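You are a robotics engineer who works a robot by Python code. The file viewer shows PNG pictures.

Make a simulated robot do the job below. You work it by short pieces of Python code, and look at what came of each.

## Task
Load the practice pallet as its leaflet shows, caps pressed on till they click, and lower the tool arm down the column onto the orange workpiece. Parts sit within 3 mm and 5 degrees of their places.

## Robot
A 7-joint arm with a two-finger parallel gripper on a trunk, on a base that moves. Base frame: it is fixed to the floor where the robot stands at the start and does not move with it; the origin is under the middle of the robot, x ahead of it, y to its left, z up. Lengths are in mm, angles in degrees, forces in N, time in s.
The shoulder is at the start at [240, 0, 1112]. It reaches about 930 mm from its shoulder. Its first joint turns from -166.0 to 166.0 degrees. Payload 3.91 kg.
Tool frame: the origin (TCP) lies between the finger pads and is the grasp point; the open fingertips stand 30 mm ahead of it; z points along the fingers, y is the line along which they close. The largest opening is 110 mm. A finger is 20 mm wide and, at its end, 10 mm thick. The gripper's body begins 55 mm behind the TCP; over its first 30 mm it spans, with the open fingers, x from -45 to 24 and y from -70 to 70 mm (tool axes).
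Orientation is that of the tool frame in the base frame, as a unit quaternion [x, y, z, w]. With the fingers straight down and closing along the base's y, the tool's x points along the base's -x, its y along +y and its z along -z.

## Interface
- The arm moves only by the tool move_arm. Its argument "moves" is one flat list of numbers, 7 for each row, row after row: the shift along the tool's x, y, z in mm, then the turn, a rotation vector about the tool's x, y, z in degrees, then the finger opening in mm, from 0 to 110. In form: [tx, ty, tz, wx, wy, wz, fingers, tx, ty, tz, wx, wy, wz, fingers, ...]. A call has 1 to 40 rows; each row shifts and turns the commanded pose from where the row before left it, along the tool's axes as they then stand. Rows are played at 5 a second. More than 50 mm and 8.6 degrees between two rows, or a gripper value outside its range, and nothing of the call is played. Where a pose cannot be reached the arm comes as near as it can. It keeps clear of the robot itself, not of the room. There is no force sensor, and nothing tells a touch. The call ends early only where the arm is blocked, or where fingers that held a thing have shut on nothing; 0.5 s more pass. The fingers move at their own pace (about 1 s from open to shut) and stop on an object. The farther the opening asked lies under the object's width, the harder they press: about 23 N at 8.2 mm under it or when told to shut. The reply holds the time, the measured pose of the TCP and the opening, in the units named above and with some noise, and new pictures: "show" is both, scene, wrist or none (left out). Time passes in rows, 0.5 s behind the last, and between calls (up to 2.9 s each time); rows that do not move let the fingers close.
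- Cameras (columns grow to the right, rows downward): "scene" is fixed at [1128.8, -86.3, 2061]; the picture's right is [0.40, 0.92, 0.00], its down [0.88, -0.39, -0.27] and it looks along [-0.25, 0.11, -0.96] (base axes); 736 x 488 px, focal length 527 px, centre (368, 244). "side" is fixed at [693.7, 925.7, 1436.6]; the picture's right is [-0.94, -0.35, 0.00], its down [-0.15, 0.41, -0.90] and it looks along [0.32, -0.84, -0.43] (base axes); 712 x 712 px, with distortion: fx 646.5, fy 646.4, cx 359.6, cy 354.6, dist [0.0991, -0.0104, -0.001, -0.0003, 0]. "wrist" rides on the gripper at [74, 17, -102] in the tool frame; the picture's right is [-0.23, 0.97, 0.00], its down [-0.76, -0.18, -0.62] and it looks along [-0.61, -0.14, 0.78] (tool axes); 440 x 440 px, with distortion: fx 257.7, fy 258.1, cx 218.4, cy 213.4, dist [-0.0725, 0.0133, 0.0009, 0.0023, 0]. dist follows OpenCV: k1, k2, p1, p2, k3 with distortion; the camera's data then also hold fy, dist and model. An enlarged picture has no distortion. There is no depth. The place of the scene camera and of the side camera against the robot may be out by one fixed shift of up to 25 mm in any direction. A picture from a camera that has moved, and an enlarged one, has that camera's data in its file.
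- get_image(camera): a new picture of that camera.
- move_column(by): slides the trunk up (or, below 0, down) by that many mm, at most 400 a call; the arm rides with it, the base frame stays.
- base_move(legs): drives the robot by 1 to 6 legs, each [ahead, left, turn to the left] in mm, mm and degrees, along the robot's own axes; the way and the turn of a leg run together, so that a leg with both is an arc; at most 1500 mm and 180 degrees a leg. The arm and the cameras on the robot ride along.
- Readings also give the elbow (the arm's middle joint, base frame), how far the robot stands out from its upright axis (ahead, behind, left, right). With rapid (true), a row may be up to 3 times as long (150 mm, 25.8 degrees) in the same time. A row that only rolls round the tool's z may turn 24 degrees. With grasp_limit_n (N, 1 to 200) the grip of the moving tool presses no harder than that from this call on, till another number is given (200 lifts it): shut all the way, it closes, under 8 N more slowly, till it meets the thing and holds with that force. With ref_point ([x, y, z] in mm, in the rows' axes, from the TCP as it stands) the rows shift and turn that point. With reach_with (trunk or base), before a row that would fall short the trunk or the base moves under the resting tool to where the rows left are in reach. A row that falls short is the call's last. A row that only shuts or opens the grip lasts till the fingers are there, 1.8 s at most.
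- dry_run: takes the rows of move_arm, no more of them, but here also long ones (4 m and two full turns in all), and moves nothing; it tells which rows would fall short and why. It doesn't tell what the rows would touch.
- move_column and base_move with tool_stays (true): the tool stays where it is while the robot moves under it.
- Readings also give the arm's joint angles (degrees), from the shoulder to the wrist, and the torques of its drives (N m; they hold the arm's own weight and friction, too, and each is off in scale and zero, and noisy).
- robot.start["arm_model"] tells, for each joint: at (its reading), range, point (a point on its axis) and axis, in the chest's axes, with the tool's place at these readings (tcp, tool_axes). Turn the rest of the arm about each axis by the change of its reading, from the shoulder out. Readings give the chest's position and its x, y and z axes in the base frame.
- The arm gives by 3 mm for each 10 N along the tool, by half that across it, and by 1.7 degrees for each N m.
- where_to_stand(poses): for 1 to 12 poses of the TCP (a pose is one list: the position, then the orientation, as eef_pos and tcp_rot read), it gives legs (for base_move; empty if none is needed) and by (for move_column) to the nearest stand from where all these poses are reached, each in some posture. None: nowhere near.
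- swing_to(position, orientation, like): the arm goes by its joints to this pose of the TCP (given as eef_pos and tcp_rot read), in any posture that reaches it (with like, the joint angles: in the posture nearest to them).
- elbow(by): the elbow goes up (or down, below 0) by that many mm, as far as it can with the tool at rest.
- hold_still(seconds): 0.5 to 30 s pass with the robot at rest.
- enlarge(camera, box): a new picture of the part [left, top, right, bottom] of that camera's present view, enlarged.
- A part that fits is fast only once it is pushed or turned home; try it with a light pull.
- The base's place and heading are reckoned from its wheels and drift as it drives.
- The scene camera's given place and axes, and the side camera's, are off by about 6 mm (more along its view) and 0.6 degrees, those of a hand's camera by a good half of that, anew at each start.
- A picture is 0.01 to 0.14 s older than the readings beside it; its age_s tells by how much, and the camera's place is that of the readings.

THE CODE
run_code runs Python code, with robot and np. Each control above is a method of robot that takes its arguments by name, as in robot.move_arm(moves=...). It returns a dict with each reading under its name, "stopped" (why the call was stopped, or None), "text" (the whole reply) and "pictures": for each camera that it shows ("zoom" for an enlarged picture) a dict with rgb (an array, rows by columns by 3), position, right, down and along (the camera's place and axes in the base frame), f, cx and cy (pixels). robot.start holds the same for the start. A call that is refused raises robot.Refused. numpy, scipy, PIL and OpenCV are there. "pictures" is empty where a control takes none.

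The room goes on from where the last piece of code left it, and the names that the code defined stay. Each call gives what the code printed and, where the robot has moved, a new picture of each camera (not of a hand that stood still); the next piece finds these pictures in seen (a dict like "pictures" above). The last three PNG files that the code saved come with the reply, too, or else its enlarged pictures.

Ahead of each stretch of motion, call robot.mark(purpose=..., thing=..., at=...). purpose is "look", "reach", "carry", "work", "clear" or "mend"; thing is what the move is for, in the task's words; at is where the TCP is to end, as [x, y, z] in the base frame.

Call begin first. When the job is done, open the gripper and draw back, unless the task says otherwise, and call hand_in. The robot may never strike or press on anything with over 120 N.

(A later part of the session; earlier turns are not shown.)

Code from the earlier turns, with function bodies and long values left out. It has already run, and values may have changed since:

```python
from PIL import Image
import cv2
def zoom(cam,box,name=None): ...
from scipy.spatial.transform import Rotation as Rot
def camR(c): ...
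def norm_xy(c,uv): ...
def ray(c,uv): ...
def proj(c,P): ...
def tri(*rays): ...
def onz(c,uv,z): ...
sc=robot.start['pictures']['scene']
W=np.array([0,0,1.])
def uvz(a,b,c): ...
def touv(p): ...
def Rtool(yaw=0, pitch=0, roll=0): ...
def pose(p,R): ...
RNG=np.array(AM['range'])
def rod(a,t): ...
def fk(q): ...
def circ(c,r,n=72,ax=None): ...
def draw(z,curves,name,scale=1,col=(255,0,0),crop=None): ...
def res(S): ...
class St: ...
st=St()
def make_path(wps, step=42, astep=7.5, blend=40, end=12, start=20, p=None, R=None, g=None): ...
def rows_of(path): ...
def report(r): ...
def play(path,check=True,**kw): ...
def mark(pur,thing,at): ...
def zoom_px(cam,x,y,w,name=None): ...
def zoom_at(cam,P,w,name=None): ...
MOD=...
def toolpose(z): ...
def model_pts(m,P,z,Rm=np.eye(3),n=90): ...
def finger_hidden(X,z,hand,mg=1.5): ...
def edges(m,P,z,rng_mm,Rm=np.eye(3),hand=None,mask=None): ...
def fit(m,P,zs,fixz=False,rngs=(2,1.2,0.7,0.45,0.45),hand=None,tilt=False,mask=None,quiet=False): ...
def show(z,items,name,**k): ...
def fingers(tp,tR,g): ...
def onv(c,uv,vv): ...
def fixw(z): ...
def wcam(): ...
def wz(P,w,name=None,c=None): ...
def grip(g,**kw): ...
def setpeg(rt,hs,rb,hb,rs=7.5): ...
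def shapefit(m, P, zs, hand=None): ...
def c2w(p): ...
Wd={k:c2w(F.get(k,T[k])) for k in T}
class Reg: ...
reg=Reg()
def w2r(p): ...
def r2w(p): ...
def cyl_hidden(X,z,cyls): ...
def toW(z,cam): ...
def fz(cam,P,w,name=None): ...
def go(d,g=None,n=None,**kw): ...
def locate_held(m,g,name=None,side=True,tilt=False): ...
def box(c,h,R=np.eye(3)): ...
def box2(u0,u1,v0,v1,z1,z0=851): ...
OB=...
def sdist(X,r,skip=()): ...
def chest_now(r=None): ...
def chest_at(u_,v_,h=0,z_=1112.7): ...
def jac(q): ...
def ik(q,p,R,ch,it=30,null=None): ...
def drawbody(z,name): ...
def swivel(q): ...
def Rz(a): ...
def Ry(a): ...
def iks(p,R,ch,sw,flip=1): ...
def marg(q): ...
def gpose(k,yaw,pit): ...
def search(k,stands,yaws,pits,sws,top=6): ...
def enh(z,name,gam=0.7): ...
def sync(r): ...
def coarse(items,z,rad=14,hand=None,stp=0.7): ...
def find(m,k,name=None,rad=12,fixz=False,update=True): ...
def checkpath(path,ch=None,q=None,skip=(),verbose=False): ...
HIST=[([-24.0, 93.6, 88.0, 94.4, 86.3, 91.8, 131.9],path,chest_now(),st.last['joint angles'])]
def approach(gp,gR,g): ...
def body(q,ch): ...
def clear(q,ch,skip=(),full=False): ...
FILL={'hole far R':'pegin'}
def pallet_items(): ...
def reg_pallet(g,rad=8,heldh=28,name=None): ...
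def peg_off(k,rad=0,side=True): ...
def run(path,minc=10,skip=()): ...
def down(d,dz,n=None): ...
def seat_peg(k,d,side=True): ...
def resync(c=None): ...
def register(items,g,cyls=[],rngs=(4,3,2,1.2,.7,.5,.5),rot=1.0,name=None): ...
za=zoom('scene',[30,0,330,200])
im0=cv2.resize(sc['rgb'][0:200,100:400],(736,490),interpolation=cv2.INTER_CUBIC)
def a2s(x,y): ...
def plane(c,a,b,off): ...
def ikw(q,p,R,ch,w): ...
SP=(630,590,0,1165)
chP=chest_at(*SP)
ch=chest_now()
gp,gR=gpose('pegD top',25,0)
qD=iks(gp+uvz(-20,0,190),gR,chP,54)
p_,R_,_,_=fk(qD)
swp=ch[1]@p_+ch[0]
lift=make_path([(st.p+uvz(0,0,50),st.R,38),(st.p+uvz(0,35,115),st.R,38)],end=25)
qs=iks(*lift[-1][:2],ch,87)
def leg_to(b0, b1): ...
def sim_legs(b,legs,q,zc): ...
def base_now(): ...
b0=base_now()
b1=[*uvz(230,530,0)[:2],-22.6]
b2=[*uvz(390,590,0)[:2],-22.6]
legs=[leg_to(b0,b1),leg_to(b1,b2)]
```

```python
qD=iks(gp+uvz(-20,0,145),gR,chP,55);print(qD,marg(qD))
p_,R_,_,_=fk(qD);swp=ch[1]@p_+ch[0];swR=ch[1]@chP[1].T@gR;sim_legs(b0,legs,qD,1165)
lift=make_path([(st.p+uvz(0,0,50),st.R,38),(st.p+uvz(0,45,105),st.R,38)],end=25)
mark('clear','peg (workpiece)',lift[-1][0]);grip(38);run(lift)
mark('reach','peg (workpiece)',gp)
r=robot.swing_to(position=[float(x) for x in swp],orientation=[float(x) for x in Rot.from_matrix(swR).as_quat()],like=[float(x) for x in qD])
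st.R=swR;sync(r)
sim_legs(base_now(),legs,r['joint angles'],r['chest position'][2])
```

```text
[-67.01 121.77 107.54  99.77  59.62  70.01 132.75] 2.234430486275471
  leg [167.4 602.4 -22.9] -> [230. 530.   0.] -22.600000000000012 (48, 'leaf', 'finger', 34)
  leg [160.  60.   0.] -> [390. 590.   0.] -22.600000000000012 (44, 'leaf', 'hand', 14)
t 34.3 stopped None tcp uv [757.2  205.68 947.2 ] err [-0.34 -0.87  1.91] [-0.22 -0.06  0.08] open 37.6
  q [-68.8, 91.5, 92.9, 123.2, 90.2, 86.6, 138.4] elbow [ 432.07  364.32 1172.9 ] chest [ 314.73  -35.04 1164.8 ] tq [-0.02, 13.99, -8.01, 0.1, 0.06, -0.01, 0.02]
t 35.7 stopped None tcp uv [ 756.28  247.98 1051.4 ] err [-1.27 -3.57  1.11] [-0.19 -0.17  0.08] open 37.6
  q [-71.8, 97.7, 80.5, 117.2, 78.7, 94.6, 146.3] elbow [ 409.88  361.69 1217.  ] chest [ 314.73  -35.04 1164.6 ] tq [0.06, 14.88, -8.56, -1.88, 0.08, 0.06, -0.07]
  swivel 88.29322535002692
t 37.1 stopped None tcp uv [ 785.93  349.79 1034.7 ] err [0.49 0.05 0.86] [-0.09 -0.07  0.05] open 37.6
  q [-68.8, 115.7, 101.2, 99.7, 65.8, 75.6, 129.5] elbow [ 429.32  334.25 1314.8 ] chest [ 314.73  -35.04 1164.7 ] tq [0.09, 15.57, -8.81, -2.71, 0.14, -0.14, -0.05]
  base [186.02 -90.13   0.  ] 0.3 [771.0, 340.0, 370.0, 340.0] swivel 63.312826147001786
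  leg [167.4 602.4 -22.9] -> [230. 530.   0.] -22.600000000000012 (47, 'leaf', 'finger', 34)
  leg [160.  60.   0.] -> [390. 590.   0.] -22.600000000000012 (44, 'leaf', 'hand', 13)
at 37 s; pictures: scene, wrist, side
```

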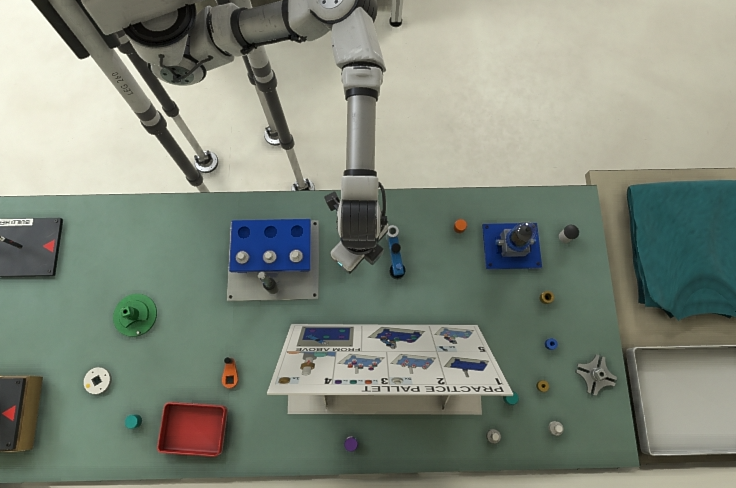

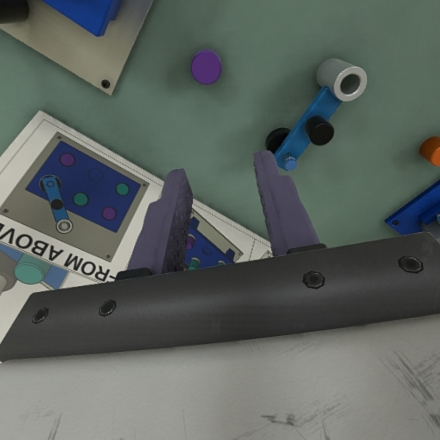

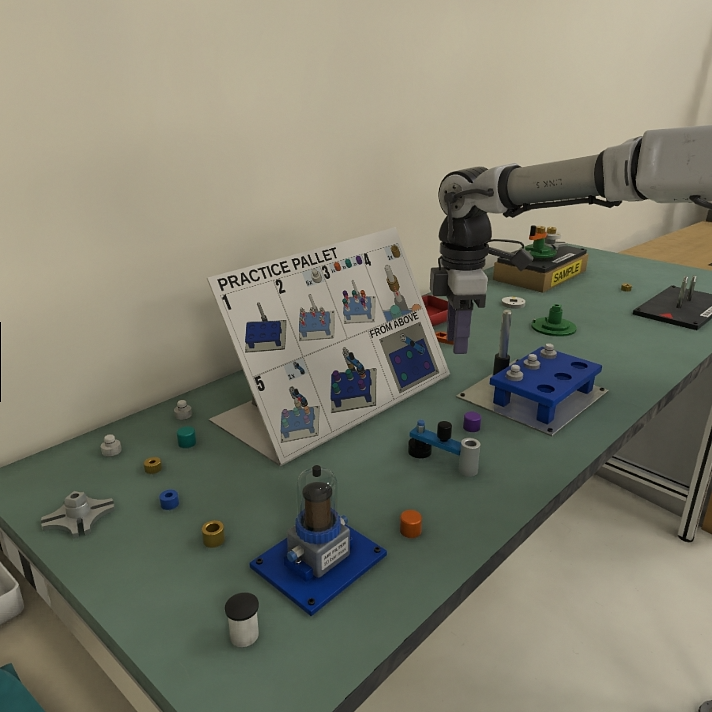

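```python
REG_M=(reg.t.copy(),reg.R.copy())
r=robot.base_move(legs=[legs[0]]);st.R=Rz(legs[0][2])@st.R;sync(r)
reg.R=Rot.from_rotvec(uvz(-.15,-.05,0),degrees=True).as_matrix()
MOD['brass']=dict(prof=[(0,13.2),(-.8,14),(-22,14)],circ=[(0,13.3),(0,9.7),(-21.5,14)],lines=[(-1,-21,14)])
z=fixw(zoom_px('wrist',220,220,440));show(z,[('brass',w2r(Wd['brass top'])),('cap',w2r(Wd['teal1 top'])),('peg',w2r(Wd['pegD top'])),('cap',w2r(Wd['orange top']))],'a.png',scale=2)
drawbody(fz('scene',st.p+uvz(-150,0,150),330),'b.png')
```

```text
t 42.1 stopped None tcp uv [ 960.64  671.43 1034.2 ] err [ 0.03 -0.78  1.16] [-0.06 -0.15  0.07] open 37.6
  q [-68.9, 115.6, 101.1, 99.8, 65.9, 75.7, 129.6] elbow [ 629.23  799.61 1315.6 ] chest [ 374.14  514.16 1164.4 ] tq [-0.12, 16.26, -8.68, -3.38, -0.02, -0.01, 0.01]
  base [235.25 517.87   0.  ] -24.0 [771.0, 340.0, 370.0, 340.0] swivel 63.44229531877303
at 42 s; pictures: scene, wrist, side, a.png, b.png
```

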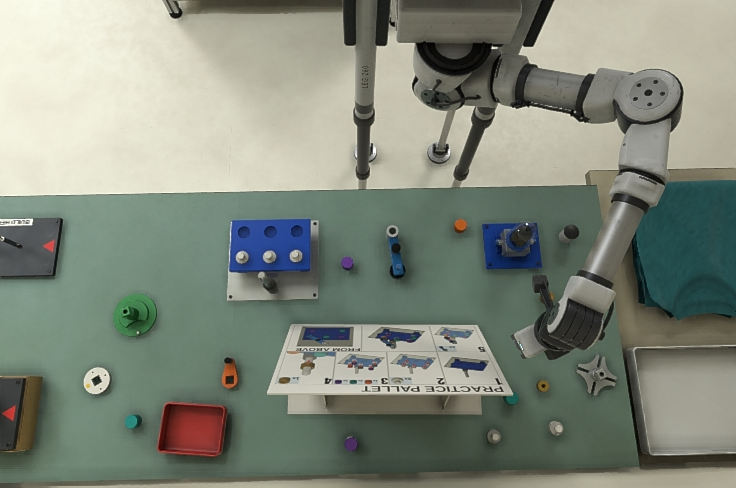

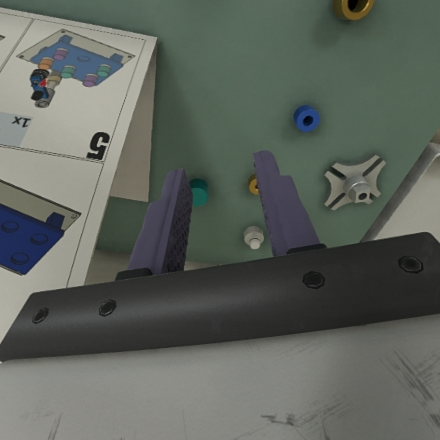

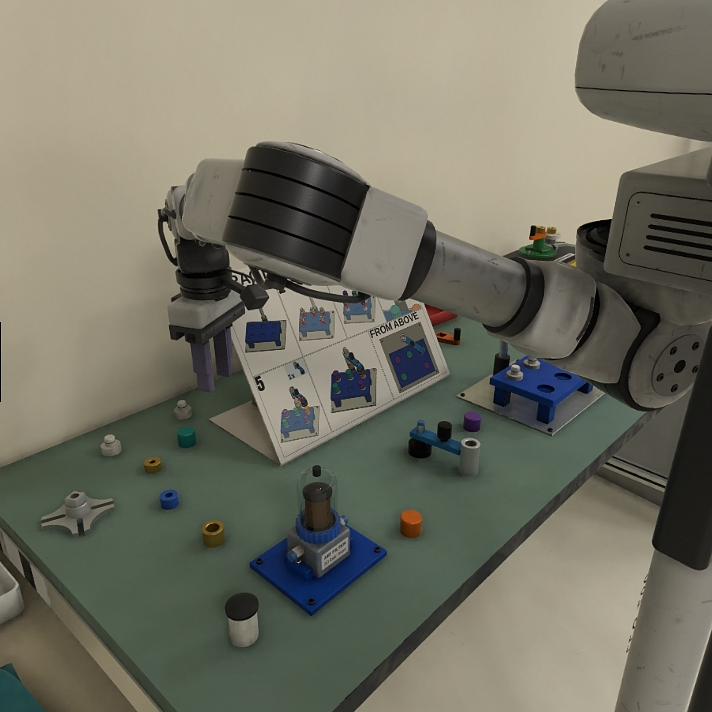

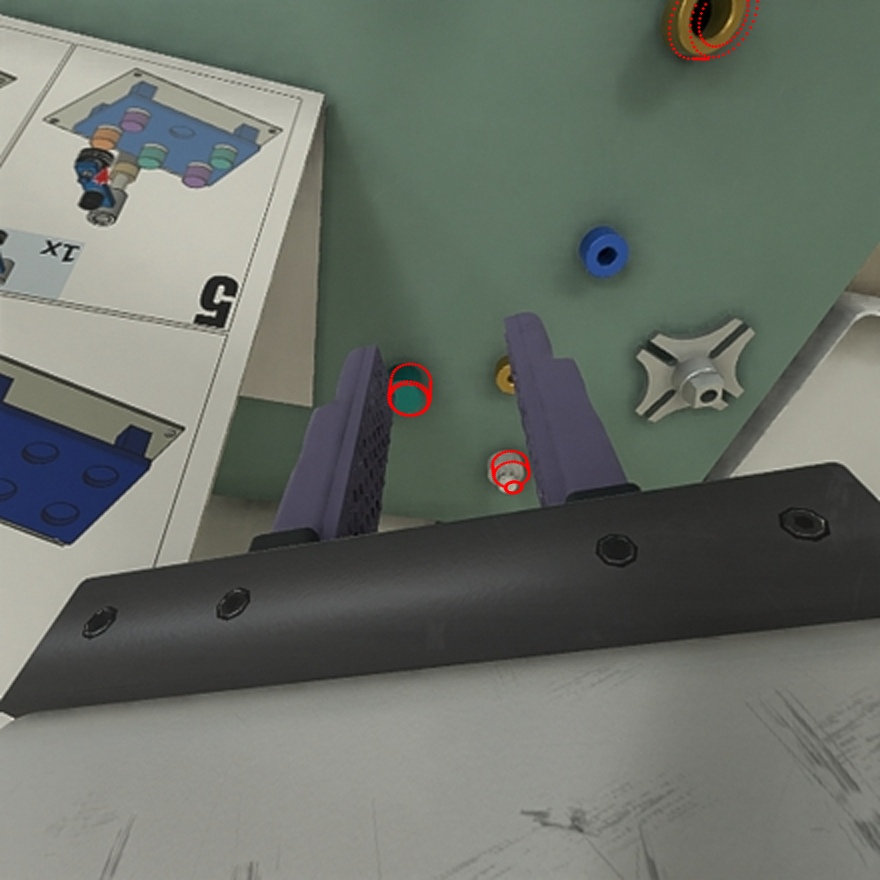

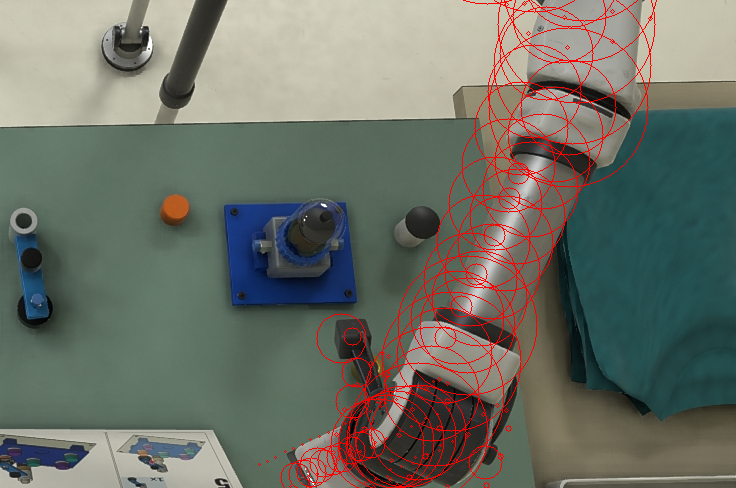

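```python
def reg_table(keys,name=None,rad=10):
    c=wcam();A_=[];B_=[];hand=(c['tp'],c['tR'],st.g)
    for m,k in keys:
        P0=w2r(Wd[k]);x,y=proj(c,P0)[0]
        if not(0<x<440 and 0<y<255): continue
        dist=(P0-c['position'])@c['along'];z=wz(P0-[0,0,12],int(np.clip(258*(50+2*rad)/dist,74,200)),c=c)
        P=fit(m,P0+coarse([(m,P0)],z,rad,hand),[z],hand=hand,fixz=True,rngs=(1.5,1.2,.8,.6));A_.append(P0);B_.append(P);print('  ',k,touv(P-P0))
    return np.array(A_),np.array(B_)
A_,B_=reg_table([('cap','teal1 top'),('peg','pegD top')]);reg.t=reg.t+(B_-A_).mean(0)
b0=base_now();L=leg_to(b0,[*uvz(390,590,0)[:2],-22.6]);sim_legs(b0,[L],st.last['joint angles'],1164)
r=robot.base_move(legs=[L]);st.R=Rz(L[2])@st.R;sync(r)
A_,B_=reg_table([('cap','teal1 top'),('peg','pegD top'),('peg','pegC top')])
```

```text
fit cap uv [1071.68  665.04  873.46] n [129] med 0.08 
   teal1 top [ 1.19 -4.74 -0.  ]
 fit peg uv [1135.6   757.16  877.23] n [209] med 0.05 
   pegD top [ 1.12 -3.66  0.  ]
  leg [154.9  74.3   1.4] -> [390. 590.   0.] -22.599999999999994 (26, 'leaf', 'hand', 2)
t 43.9 stopped None tcp uv [1112.96  755.41 1033.2 ] err [ 0.17 -0.78  0.88] [0.   0.   0.07] open 37.6
  q [-68.9, 115.6, 101.1, 99.9, 65.9, 75.6, 129.5] elbow [ 776.61  880.13 1313.6 ] chest [ 528.22  587.94 1163.1 ] tq [0.07, 15.74, -8.2, -3.74, 0.01, 0.07, -0.03]
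  base [387.1 585.3   0. ] -23.1 [772.0, 340.0, 370.0, 340.0] swivel 63.43572547310706
 fit cap uv [1069.4   663.8   873.46] n [233] med 0.06 
   teal1 top [-2.25 -1.79 -0.  ]
 fit peg uv [1133.6   755.67  877.23] n [221] med 0.03 
   pegD top [-2.04 -0.95  0.  ]
 fit peg uv [1146.98  620.49  877.74] n [191] med 0.03 
   pegC top [-1.81 -1.19  0.  ]
at 44 s; pictures: scene, wrist, side, 329_zoom.png, 330_zoom.png, 331_zoom.png
```

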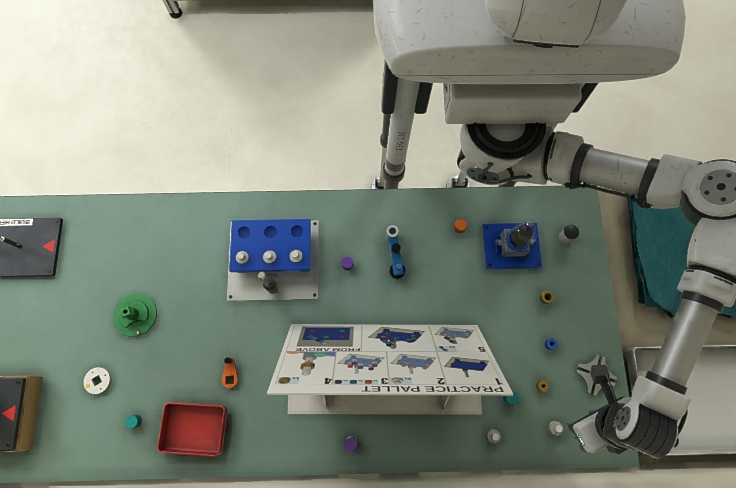

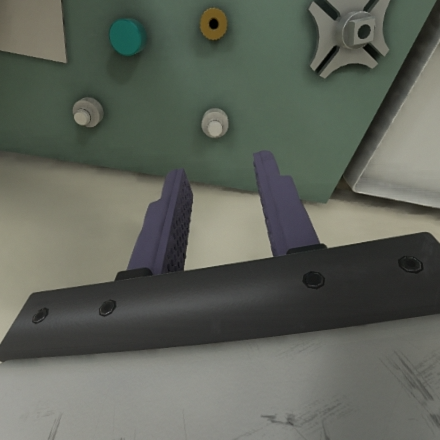

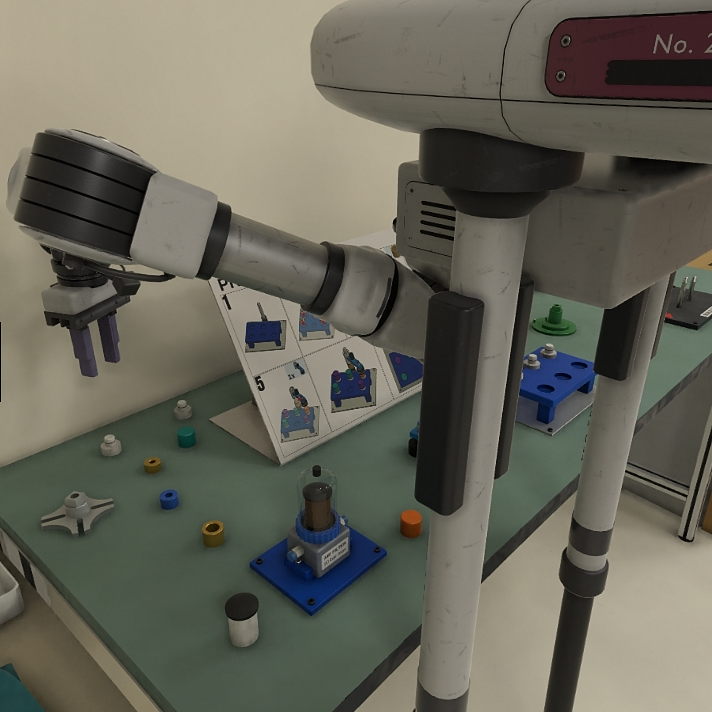

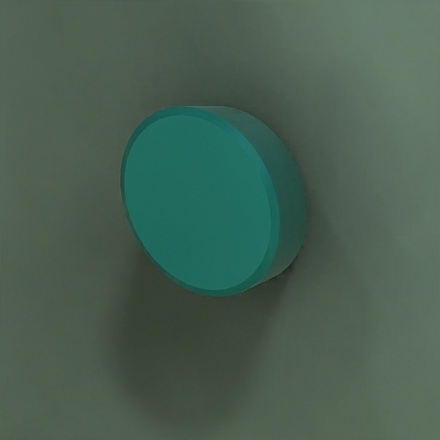

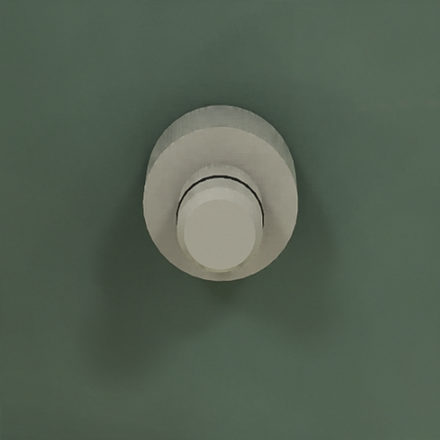

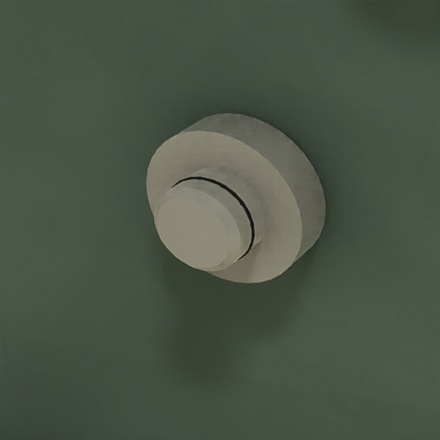

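```python
reg.t=reg.t+(B_-A_).mean(0)
gp,gR=gpose('pegD top',20,0)
path=make_path([(gp+[0,0,80],gR,38),(gp+[0,0,30],gR,38)]);checkpath(path)
mark('reach','peg (workpiece)',gp);run(path)
P=find('peg','pegD top','a.png',rad=5);resync()
gp,gR=gpose('pegD top',20,0);dd=st.R.T@(gp-st.p);print(dd);assert np.linalg.norm(dd-[0,0,30])<6
approach(gp,gR,32);grip(0)
HELD=(w2r(Wd['pegD top'])-st.p)@st.R
P,zs,c=locate_held('peg',15,side=False);HELD=(P-c['tp'])@c['tR'];show(zs[0],[('peg',P)],'b.png')
REG_FL=reg.t.copy()
def route_in(hov,Rp,R0,pit=0,y0=20):
    return [(uvz(975,745,1030),Rtool(y0,pit),st.g,70),(uvz(918,600,1035),Rtool(y0-15,pit),st.g,60),(uvz(862,400,1025),Rtool(y0-40,pit),st.g,80),(hov+uvz(3,6,50),Rp,st.g,40),(hov,Rp,st.g)]
Rp=Rtool(-45,0);hov=w2r(Wd['hole near R'])+[0,0,28+8]-Rp@HELD
path=make_path([(st.p+uvz(-8,0,110),st.R,0,60)]+route_in(hov,Rp,st.R));checkpath(path,verbose=True);print(robot.dry_run(moves=rows_of(path))['text'])
```

```text
rows 6 clear [(35, 'wall', 'wrist', 4), (35, 'wall', 'wrist', 4)] joint margin 10 end q [-63. 107. 111.  96.  74.  68. 133.] pinv swivel 64
t 45.6 stopped None tcp uv [1132.55  753.38  927.4 ] err [-1.06 -1.93  2.17] [-0.28 -0.23  0.08] open 37.6
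  q [-65.1, 101.2, 104.6, 96.9, 80.3, 74.0, 130.6] elbow [ 809.2   894.46 1223.8 ] chest [ 528.84  588.52 1163.  ] tq [-0.38, 17.95, -8.86, -1.25, 0.21, -0.14, -0.08]
  swivel 71.94926391792082
 fit peg uv [1133.53  754.32  877.53] n [222] med 0.03 
 moved [-0.08 -0.99  0.3 ] in tool [-0.65  1.27 49.52] tool err [-0.43 -2.29  1.82]
[-0.78  1.1  31.52]
t 46.6 stopped None tcp uv [1132.98  754.43  896.6 ] err [-0.55  0.11  1.07] [-0.28 -0.23  0.08] open 31.8
  q [-64.3, 98.6, 107.2, 95.8, 82.7, 71.9, 130.6] elbow [ 815.58  891.37 1206.5 ] chest [ 528.75  588.49 1163.  ] tq [-0.03, 18.25, -8.37, -1.16, 0.11, -0.03, -0.05]
t 47.4 stopped None tcp uv [1132.98  754.43  896.7 ] err [-0.55  0.11  1.17] [-0.28 -0.23  0.08] open 13.7
  q [-64.4, 98.6, 107.2, 95.8, 82.7, 71.9, 130.6] elbow [ 815.58  891.37 1206.5 ] chest [ 528.84  588.52 1163.  ] tq [-0.02, 17.85, -8.69, -1.48, 0.02, 0.01, 0.1]
 fit peg uv [1134.11  754.84  877.59] n [117] med 0.02 
 held [ 0.78  0.08 17.69] tool err [ 1.3   0.74 -0.25]
0 [1132.  754.  912.] [-65. 100. 106.  96.  82.  73. 131.] (36, 'wall', 'wrist') 72 (36, 'wall', 'wrist')
1 [1130.  754.  939.] [-66. 102. 104.  97.  79.  75. 131.] (38, 'wall', 'wrist') 72 (38, 'wall', 'wrist')
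2 [1123.  754.  977.] [-68. 105. 100.  99.  77.  78. 131.] (46, 'wall', 'wrist') 72 (46, 'wall', 'wrist')
3 [1095.  752. 1006.] [-72. 108.  97. 104.  74.  79. 130.] (73, 'wall', 'wrist') 71 (73, 'wall', 'wrist')
4 [1056.  750. 1017.] [-78. 109.  94. 112.  74.  79. 127.] (74, 'leaf', 'hand') 70 (74, 'leaf', 'hand')
5 [1016.  745. 1023.] [-84. 110.  91. 120.  73.  79. 125.] (70, 'leaf', 'hand') 70 (70, 'leaf', 'hand')
6 [ 981.  726. 1028.] [-87. 111.  88. 127.  72.  79. 122.] (64, 'leaf', 'hand') 69 (64, 'leaf', 'hand')
7 [ 956.  694. 1032.] [-88. 111.  86. 133.  71.  79. 120.] (48, 'leaf', 'hand') 69 (48, 'leaf', 'hand')
8 [ 940.  656. 1033.] [-85. 111.  84. 137.  71.  79. 117.] (39, 'leaf', 'finger') 68 (39, 'leaf', 'finger')
9 [ 926.  618. 1034.] [-81. 111.  82. 141.  70.  78. 113.] (40, 'leaf', 'finger') 67 (40, 'leaf', 'finger')
10 [ 913.  579. 1033.] [-75. 111.  81. 143.  70.  78. 109.] (49, 'leaf', 'finger') 66 (49, 'leaf', 'finger')
11 [ 901.  540. 1032.] [-67. 111.  80. 145.  70.  78. 105.] (57, 'leaf', 'finger') 65 (57, 'leaf', 'finger')
12 [ 890.  501. 1030.] [-59. 111.  81. 145.  70.  78. 101.] (65, 'leaf', 'finger') 63 (65, 'leaf', 'finger')
13 [ 879.  462. 1028.] [-50. 111.  81. 144.  71.  78.  98.] (73, 'leaf', 'finger') 62 (73, 'leaf', 'finger')
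14 [ 866.  423. 1026.] [-41. 111.  83. 143.  71.  78.  95.] (76, 'toolarm', 'finger') 61 (76, 'toolarm', 'finger')
15 [ 852.  385. 1024.] [-32. 111.  84. 141.  72.  78.  93.] (67, 'toolarm', 'finger') 60 (67, 'toolarm', 'finger')
16 [ 835.  348. 1022.] [-23. 111.  85. 138.  72.  78.  89.] (73, 'toolarm', 'finger') 60 (73, 'toolarm', 'finger')
17 [ 817.  312. 1021.] [-15. 111.  87. 135.  73.  78.  87.] (94, 'toolarm', 'finger') 59 (94, 'toolarm', 'finger')
18 [ 798.  275. 1019.] [ -7. 110.  88. 131.  73.  78.  86.] (91, 'column', 'finger') 59 (91, 'column', 'finger')
19 [ 779.  239. 1017.] [  1. 110.  90. 127.  74.  78.  86.] (66, 'column', 'finger') 59 (66, 'column', 'finger')
20 [ 761.  203. 1015.] [  9. 110.  92. 122.  74.  78.  86.] (55, 'column', 'finger') 60 (55, 'column', 'finger')
21 [ 742.  167. 1013.] [ 16. 109.  93. 116.  74.  79.  88.] (49, 'column', 'finger') 61 (49, 'column', 'finger')
22 [ 723.  131. 1012.] [ 22. 108.  95. 110.  74.  79.  91.] (53, 'column', 'finger') 62 (53, 'column', 'finger')
23 [ 708.  101. 1006.] [ 28. 108.  97. 105.  74.  79.  93.] (69, 'column', 'finger') 63 (69, 'column', 'finger')
24 [700.  85. 987.] [ 31. 106.  99. 102.  76.  78.  94.] (63, 'column', 'hand') 63 (63, 'column', 'hand')
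25 [698.  81. 970.] [ 32. 105. 101. 101.  77.  77.  94.] (55, 'column', 'hand') 63 (55, 'column', 'hand')
26 [697.  80. 959.] [ 33. 104. 102. 101.  78.  76.  94.] (52, 'column', 'hand') 63 (52, 'column', 'hand')
rows 27 clear [(36, 'wall', 'wrist', 0), (36, 'wall', 'wrist', 0)] joint margin 2 end q [ 33. 104. 102. 101.  78.  76.  94.] pinv swivel 63
every row is in reach
at 47 s; pictures: scene, wrist, side, a.png, b.png
```

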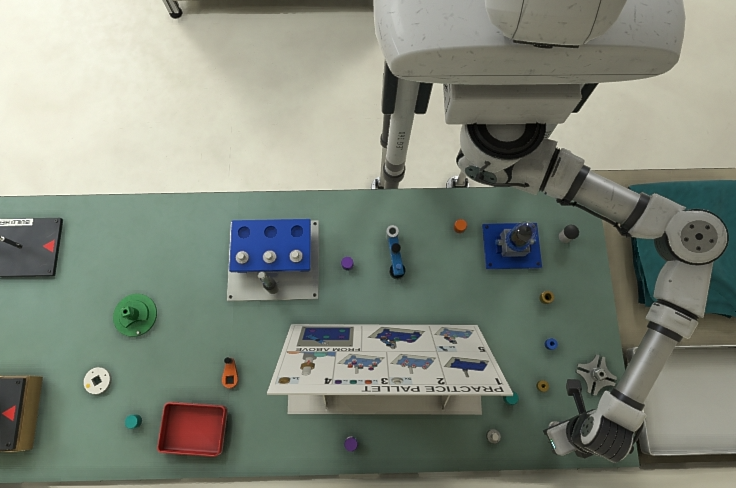

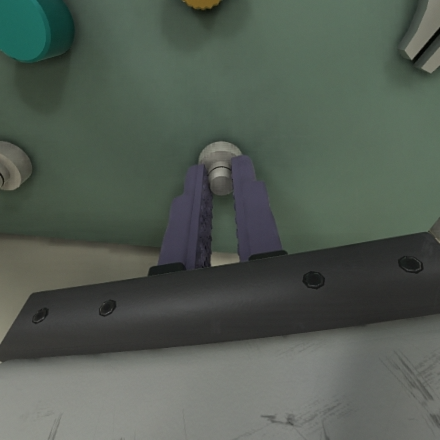

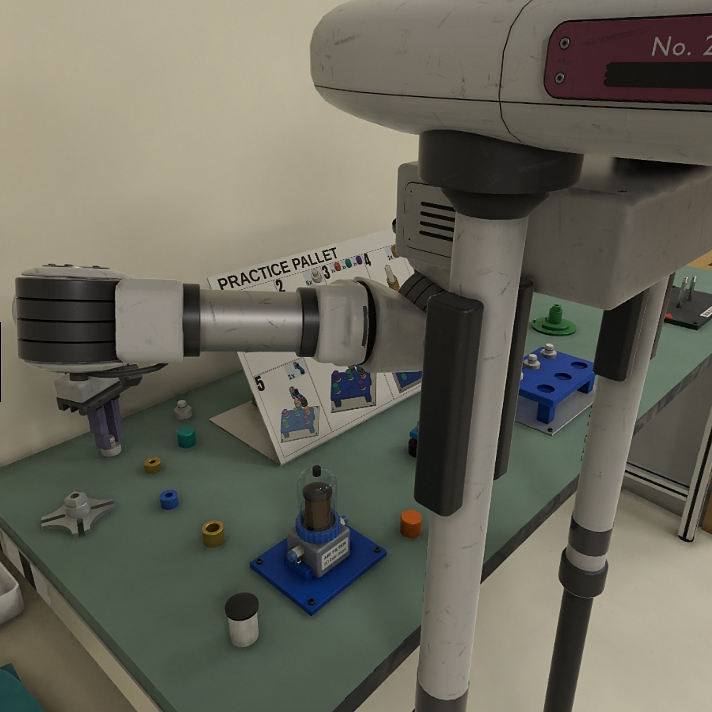

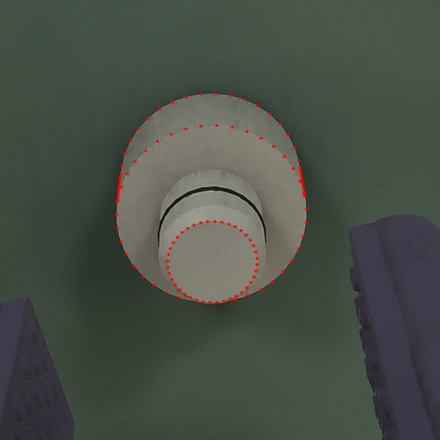

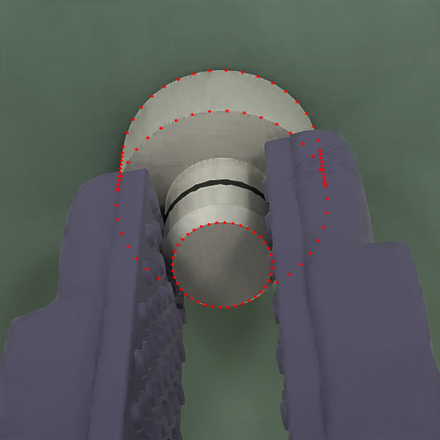

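```python
def checksw(path,sws,skip=()):
    ch=chest_now()
    for sw in sws:
        qs=[iks(p,R,ch,sw) for p,R,g in path]
        print(' sw',sw,min(clear(q,ch,skip)+(i,) for i,q in enumerate(qs)),'j2max',round(max(q[1] for q in qs)),'j4max',round(max(q[3] for q in qs)),'j7',round(min(q[6] for q in qs)),round(max(q[6] for q in qs)))
def route_mid(g,ys=(20,5,-20),pit=(-4,-9,-7)):
    return [(uvz(970,745,1030),Rtool(ys[0],pit[0]),g,70),(uvz(912,600,1035),Rtool(ys[1],pit[1]),g,60),(uvz(855,400,1025),Rtool(ys[2],pit[2]),g,80)]
path=make_path([(st.p+uvz(-8,0,110),st.R,0,60)]+route_mid(0)+[(hov+uvz(3,6,50),Rp,0,40),(hov,Rp,0)]);checksw(path,[60,72,85],skip=('wall',))
mark('carry','peg (workpiece)',hov-[0,0,15]);run(path)
d=peg_off('hole near R',9)
```

```text
sw 60 (45, 'leaf', 'finger', 8) j2max 122 j4max 141 j7 92 134
 sw 72 (45, 'leaf', 'finger', 8) j2max 111 j4max 141 j7 88 131
 sw 85 (45, 'leaf', 'finger', 8) j2max 99 j4max 141 j7 85 130
t 53.3 stopped None tcp uv [699.68  80.79 959.1 ] err [ 2.37  1.05 -0.23] [ 0.18 -0.27  0.28] open 13.7
  q [32.4, 103.1, 100.9, 101.3, 79.1, 77.3, 93.2] elbow [ 908.67  365.89 1241.  ] chest [ 527.92  588.14 1163.9 ] tq [0.43, 16.61, -8.73, -2.33, 0.1, -0.06, -0.02]
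  swivel 73.01979635009543
 coarse [1.62 0.02 0.  ]
 reg t [-18.65   1.12  -3.11] rot [-0.3  -0.44  0.41] n [134, 168, 22, 90] med 0.03
 fit peg uv [700.12  82.5  940.26] n [118, 121] med 0.04 ('tilt', array([ 0.43, -0.48,  0.  ]))
 held [ 0.69  0.1  17.82] tool err [ 3.14  2.16 -1.25]
d [ -0.61  -3.15 -35.77]
at 53 s; pictures: scene, wrist, side, a.png, b.png, c.png
```

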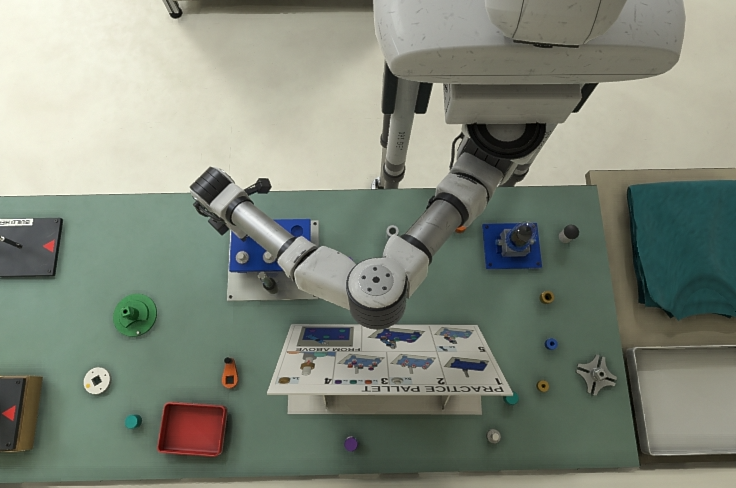

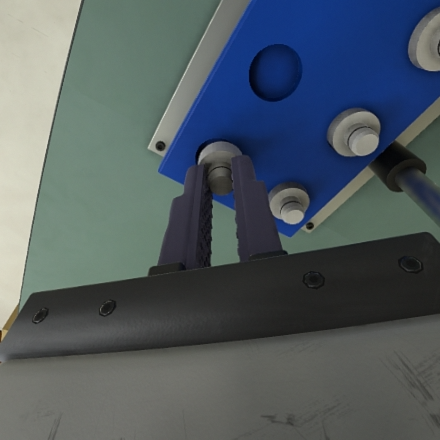

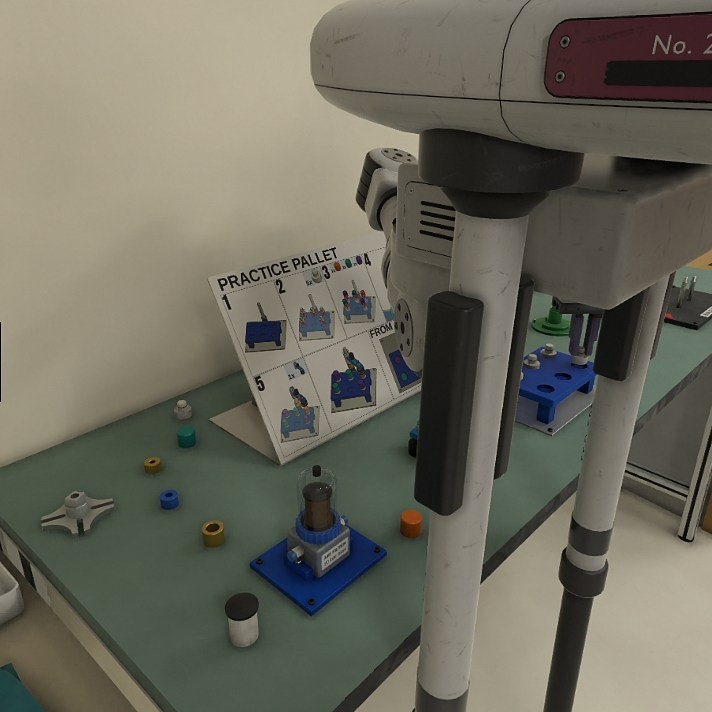

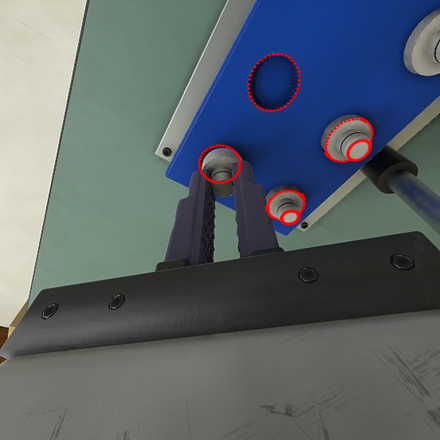

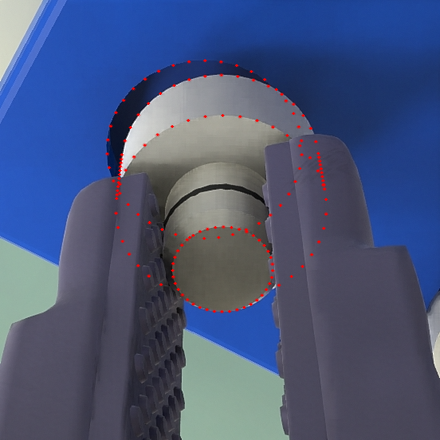

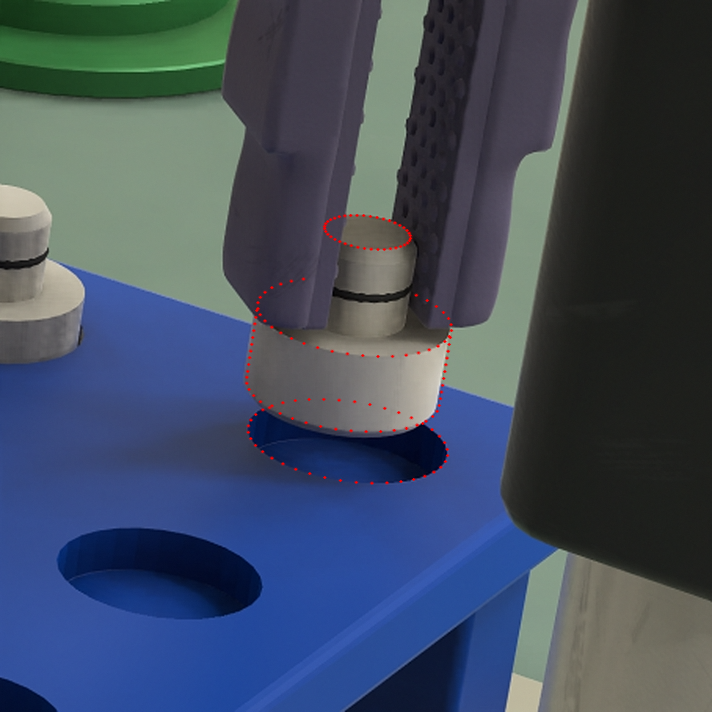

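```python
d=seat_peg('hole near R',d);resync();REG_P=(reg.t.copy(),reg.R.copy());print(swivel(st.last['joint angles']))
```

```text
t 54.1 stopped None tcp uv [698.47  78.23 954.1 ] err [1.77 1.65 0.03] [ 0.05 -0.36  0.28] open 13.7
  q [33.1, 102.6, 101.4, 100.5, 79.6, 77.0, 93.2] elbow [ 901.11  365.56 1235.3 ] chest [ 527.92  588.14 1163.9 ] tq [-0.17, 16.46, -8.74, -1.52, 0.14, -0.14, 0.05]
 reg t [-18.4    0.29  -1.22] rot [-0.33 -0.29  0.6 ] n [143, 161, 15, 89] med 0.04
 fit peg uv [698.93  77.7  936.56] n [118, 125] med 0.04 ('tilt', array([ 0.37, -0.37,  0.  ]))
 held [ 0.76  0.11 17.69] tool err [2.61 0.46 0.18]
d [  1.04   0.71 -30.07]
t 55.0 stopped None tcp uv [700.06  79.1  944.5 ] err [ 2.32  1.81 -0.2 ] [ 0.07 -0.25  0.28] open 13.7
  q [33.0, 101.9, 102.1, 100.7, 80.4, 76.3, 93.1] elbow [ 904.95  362.07 1233.2 ] chest [ 527.92  588.14 1163.9 ] tq [-0.12, 15.63, -7.92, -1.53, 0.07, 0.08, -0.14]
 reg t [-19.42   1.43  -1.69] rot [-0.2  -0.34  0.85] n [120, 174, 0, 90] med 0.04
 fit peg uv [699.32  79.72 927.07] n [95, 81] med 0.05 ('tilt', array([ 0.53, -0.91,  0.  ]))
 held [ 0.67  0.14 17.85] tool err [1.91 1.81 0.23]
d [ -0.1   -0.29 -21.2 ]
73.15699191642476
at 55 s; pictures: scene, wrist, side, a.png, b.png, c.png
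```

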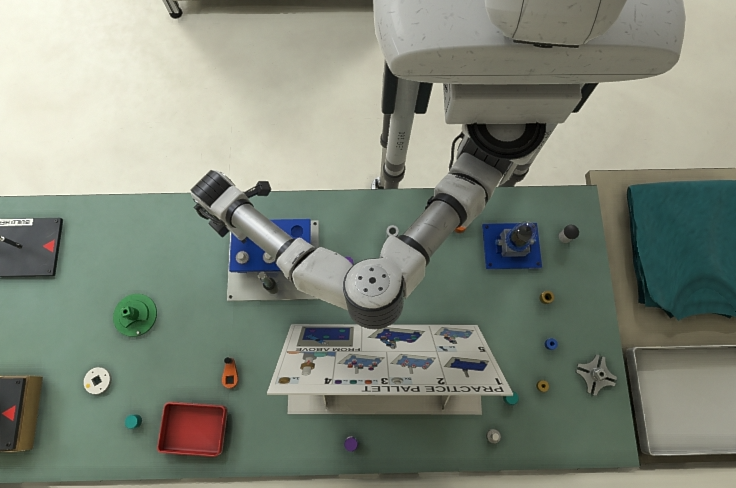

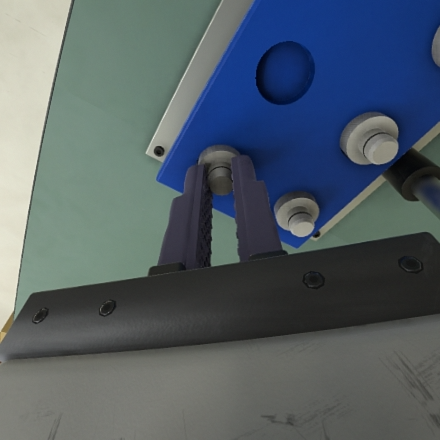

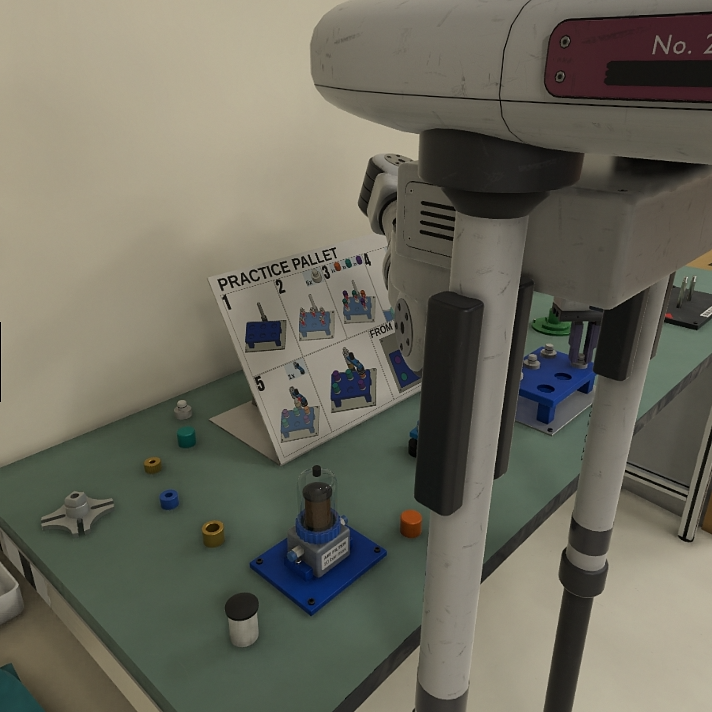

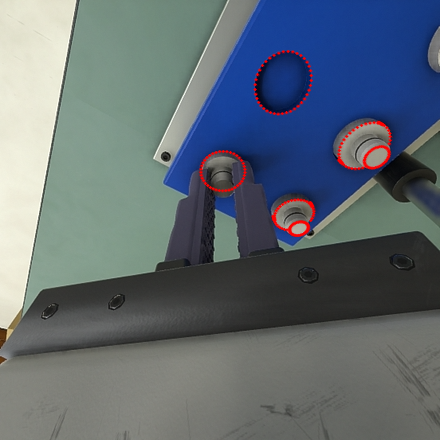

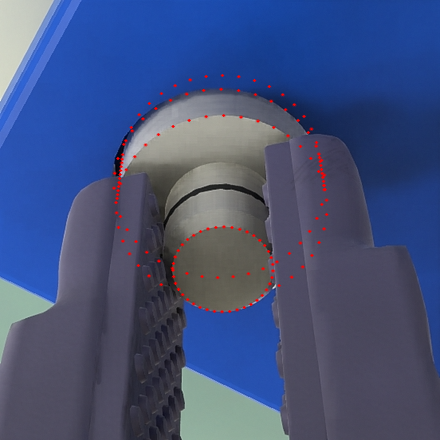

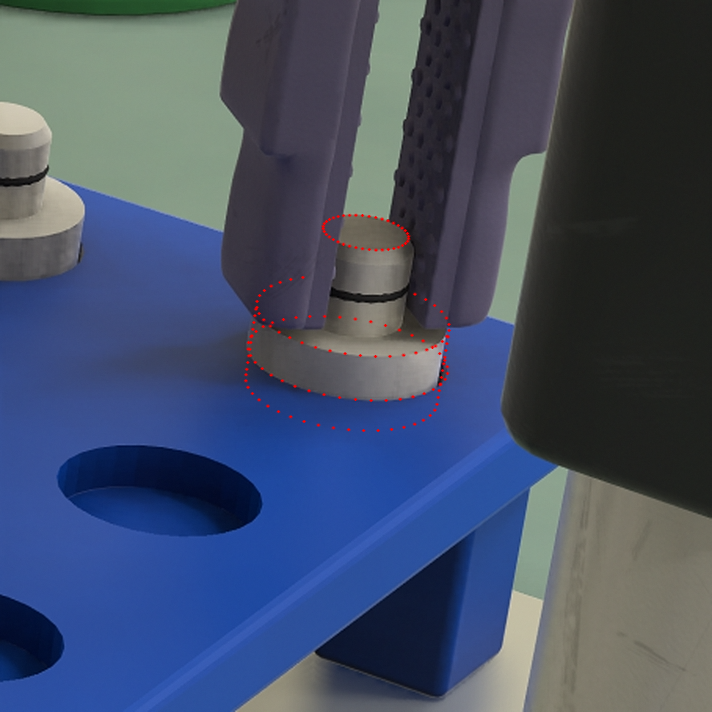

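```python
FILL['hole near R']='pegin'
def simq(q,pth,ch,m=20,k=.3,k0=0,w=np.ones(7)):
    q=np.array(q,float);out=[]
    for p_,R_,g_ in pth:
        _,_,J=jac(q);n=np.linalg.svd(J)[2][-1]
        ex=np.maximum(q-(RNG[:,1]-m),0)-np.maximum(RNG[:,0]+m-q,0)
        q=q-n*(n@(k*ex+k0*(q-RNG.mean(1))/(RNG[:,1]-RNG[:,0])*200))
        q=ikw(q,p_,R_,ch,w);out.append(q)
    return out
print([round(swivel(h[0]),1) for h in HIST]);obs=np.array([swivel(h[3]) for h in HIST]);print(obs)
best=[]
for m in (12,16,20,25,30):
    for k in (0.1,0.3,1,3):
        for k0 in (0,0.01):
            pr=np.array([swivel(simq(h[0],h[1],h[2],m,k,k0)[-1]) for h in HIST]);best.append((np.abs(pr-obs).mean(),m,k,k0,pr))
best.sort(key=lambda b:b[0])
for b in best[:4]: print(b)
# one registration for this stand, tied to both the pallet and the far left parts
reg.R=Rot.from_rotvec(uvz(-.15,-.1,.3),degrees=True).as_matrix();reg.t=uvz(-19,0.9,-2.2)
print(touv(w2r(Wd['pegD top'])),touv(w2r(Wd['pegC top'])),touv(B_))
ch=chest_now()
for y,pt in[(15,0),(30,0),(110,-8),(130,-10)]:
    print(y,pt,[(sw,clear(iks(*gpose('pegC top',y,pt),ch,sw),ch,full=True)[:2]) for sw in(55,65,75,85)])
```

```text
[np.float64(88.7), np.float64(82.5), np.float64(87.1), np.float64(87.0), np.float64(87.3), np.float64(63.4), np.float64(72.0)]
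[82.72 87.14 87.08 87.41 88.29 71.95 73.02]
(np.float64(0.7991694594630425), 16, 3, 0, array([83.64, 85.78, 87.08, 86.47, 87.68, 72.49, 74.25]))
(np.float64(1.0271537559891186), 16, 3, 0.01, array([83.38, 85.44, 86.99, 86.85, 87.75, 73.27, 75.35]))
(np.float64(1.0492759410965735), 12, 3, 0.01, array([83.38, 85.44, 86.99, 86.85, 87.75, 69.21, 71.96]))
(np.float64(1.096904329866145), 16, 1, 0.01, array([83.38, 85.44, 86.99, 86.85, 87.75, 69.85, 75.05]))
[1132.26  755.43  877.69] [1146.11  620.55  878.21] [[1069.4   663.8   873.46]
 [1133.6   755.67  877.23]
 [1146.98  620.49  877.74]]
15 0 [(55, [(19, 'wall', 'wrist'), (23, 'leaf', 'wrist')]), (65, [(19, 'wall', 'wrist'), (24, 'leaf', 'wrist')]), (75, [(19, 'wall', 'wrist'), (25, 'leaf', 'wrist')]), (85, [(19, 'wall', 'wrist'), (25, 'leaf', 'wrist')])]
30 0 [(55, [(19, 'wall', 'wrist'), (23, 'leaf', 'wrist')]), (65, [(19, 'wall', 'wrist'), (24, 'leaf', 'wrist')]), (75, [(19, 'wall', 'wrist'), (25, 'leaf', 'wrist')]), (85, [(19, 'wall', 'wrist'), (25, 'leaf', 'wrist')])]
110 -8 [(55, [(9, 'wall', 'hand'), (34, 'leaf', 'wrist')]), (65, [(9, 'wall', 'hand'), (33, 'leaf', 'wrist')]), (75, [(9, 'wall', 'hand'), (32, 'leaf', 'wrist')]), (85, [(9, 'wall', 'hand'), (32, 'leaf', 'wrist')])]
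130 -10 [(55, [(19, 'wall', 'hand'), (22, 'leaf', 'wrist')]), (65, [(19, 'wall', 'hand'), (21, 'leaf', 'wrist')]), (75, [(19, 'wall', 'hand'), (21, 'leaf', 'wrist')]), (85, [(19, 'wall', 'hand'), (21, 'leaf', 'wrist')])]
at 55 s; pictures: none, as the robot has not moved
```

```python
def checksim(path,skip=(),verbose=False):
    ch=chest_now();qs=simq(st.last['joint angles'],path,ch,16,3);D={}
    for i,q in enumerate(qs):
        cl=clear(q,ch,skip,full=True)
        if verbose: print(i,touv(path[i][0]).round(),q.round(),round(swivel(q)),cl[:2])
        for c_ in cl: D[c_[1]]=min(D.get(c_[1],(999,)),c_+(i,))
    L=sorted(D.values());print('rows',len(path),L[:3],'margin',round(min(marg(q) for q in qs)),'end swivel',round(swivel(qs[-1])));return L[0][0]
OB['teal1']=box2(1079,1107,651,680,877);OB['nut']=box2(1057,1082,726,751,868)
gp,gR=gpose('pegC top',0,0)
path=make_path([(st.p+uvz(3,6,62),st.R,38,35)]+route_mid(38)[::-1]+[(uvz(1125,745,975),Rtool(12,0),38,70),(gp+uvz(-2,35,42),gR,38,25),(gp+[0,0,28],gR,38)])
if checksim(path)>=15:
    mark('clear','peg (workpiece)',st.p+uvz(3,6,62));grip(38)
    mark('reach','peg (workpiece)',gp);run(path)
    P=find('peg','pegC top','a.png',rad=6);resync()
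    gp,gR=gpose('pegC top',0,0);dd=st.R.T@(gp-st.p);print(dd,clear(st.last['joint angles'],chest_now(),full=True))
    fz('scene',st.p+[0,0,150],170,'b.png')
```

```text
rows 28 [(19, 'wall', 'wrist', 26), (28, 'leaf', 'wrist', 27), (49, 'teal1', 'finger', 25)] margin 6 end swivel 85
t 55.7 stopped None tcp uv [699.83  78.36 944.  ] err [ 0.18 -0.74 -0.92] [ 0.07 -0.25  0.28] open 37.5
  q [33.0, 101.8, 102.2, 100.7, 80.5, 76.2, 93.1] elbow [ 904.32  360.72 1229.9 ] chest [ 527.92  588.14 1163.8 ] tq [-0.15, 17.35, -9.09, -1.83, -0.03, 0.09, 0.01]
t 61.8 stopped None tcp uv [1147.07  620.13  925.3 ] err [ 0.96 -0.42  1.09] [0.   0.   0.23] open 37.5
  q [-53.2, 92.7, 97.3, 99.4, 88.6, 82.4, 133.5] elbow [ 872.27  854.85 1175.  ] chest [ 527.96  588.05 1164.2 ] tq [-0.68, 17.26, -9.53, -0.12, 0.09, -0.08, 0.03]
  swivel 83.2072785301635
 fit peg uv [1147.34  619.81  876.92] n [211] med 0.02 
 moved [ 1.22 -0.74 -1.29] in tool [-0.46 -0.62 46.01] tool err [ 0.8  -0.14 -1.28]
[-0.43 -0.61 28.02] [(21, 'wall', 'wrist'), (26, 'leaf', 'wrist'), (54, 'teal1', 'finger')]
at 62 s; pictures: scene, wrist, side, a.png, b.png
```

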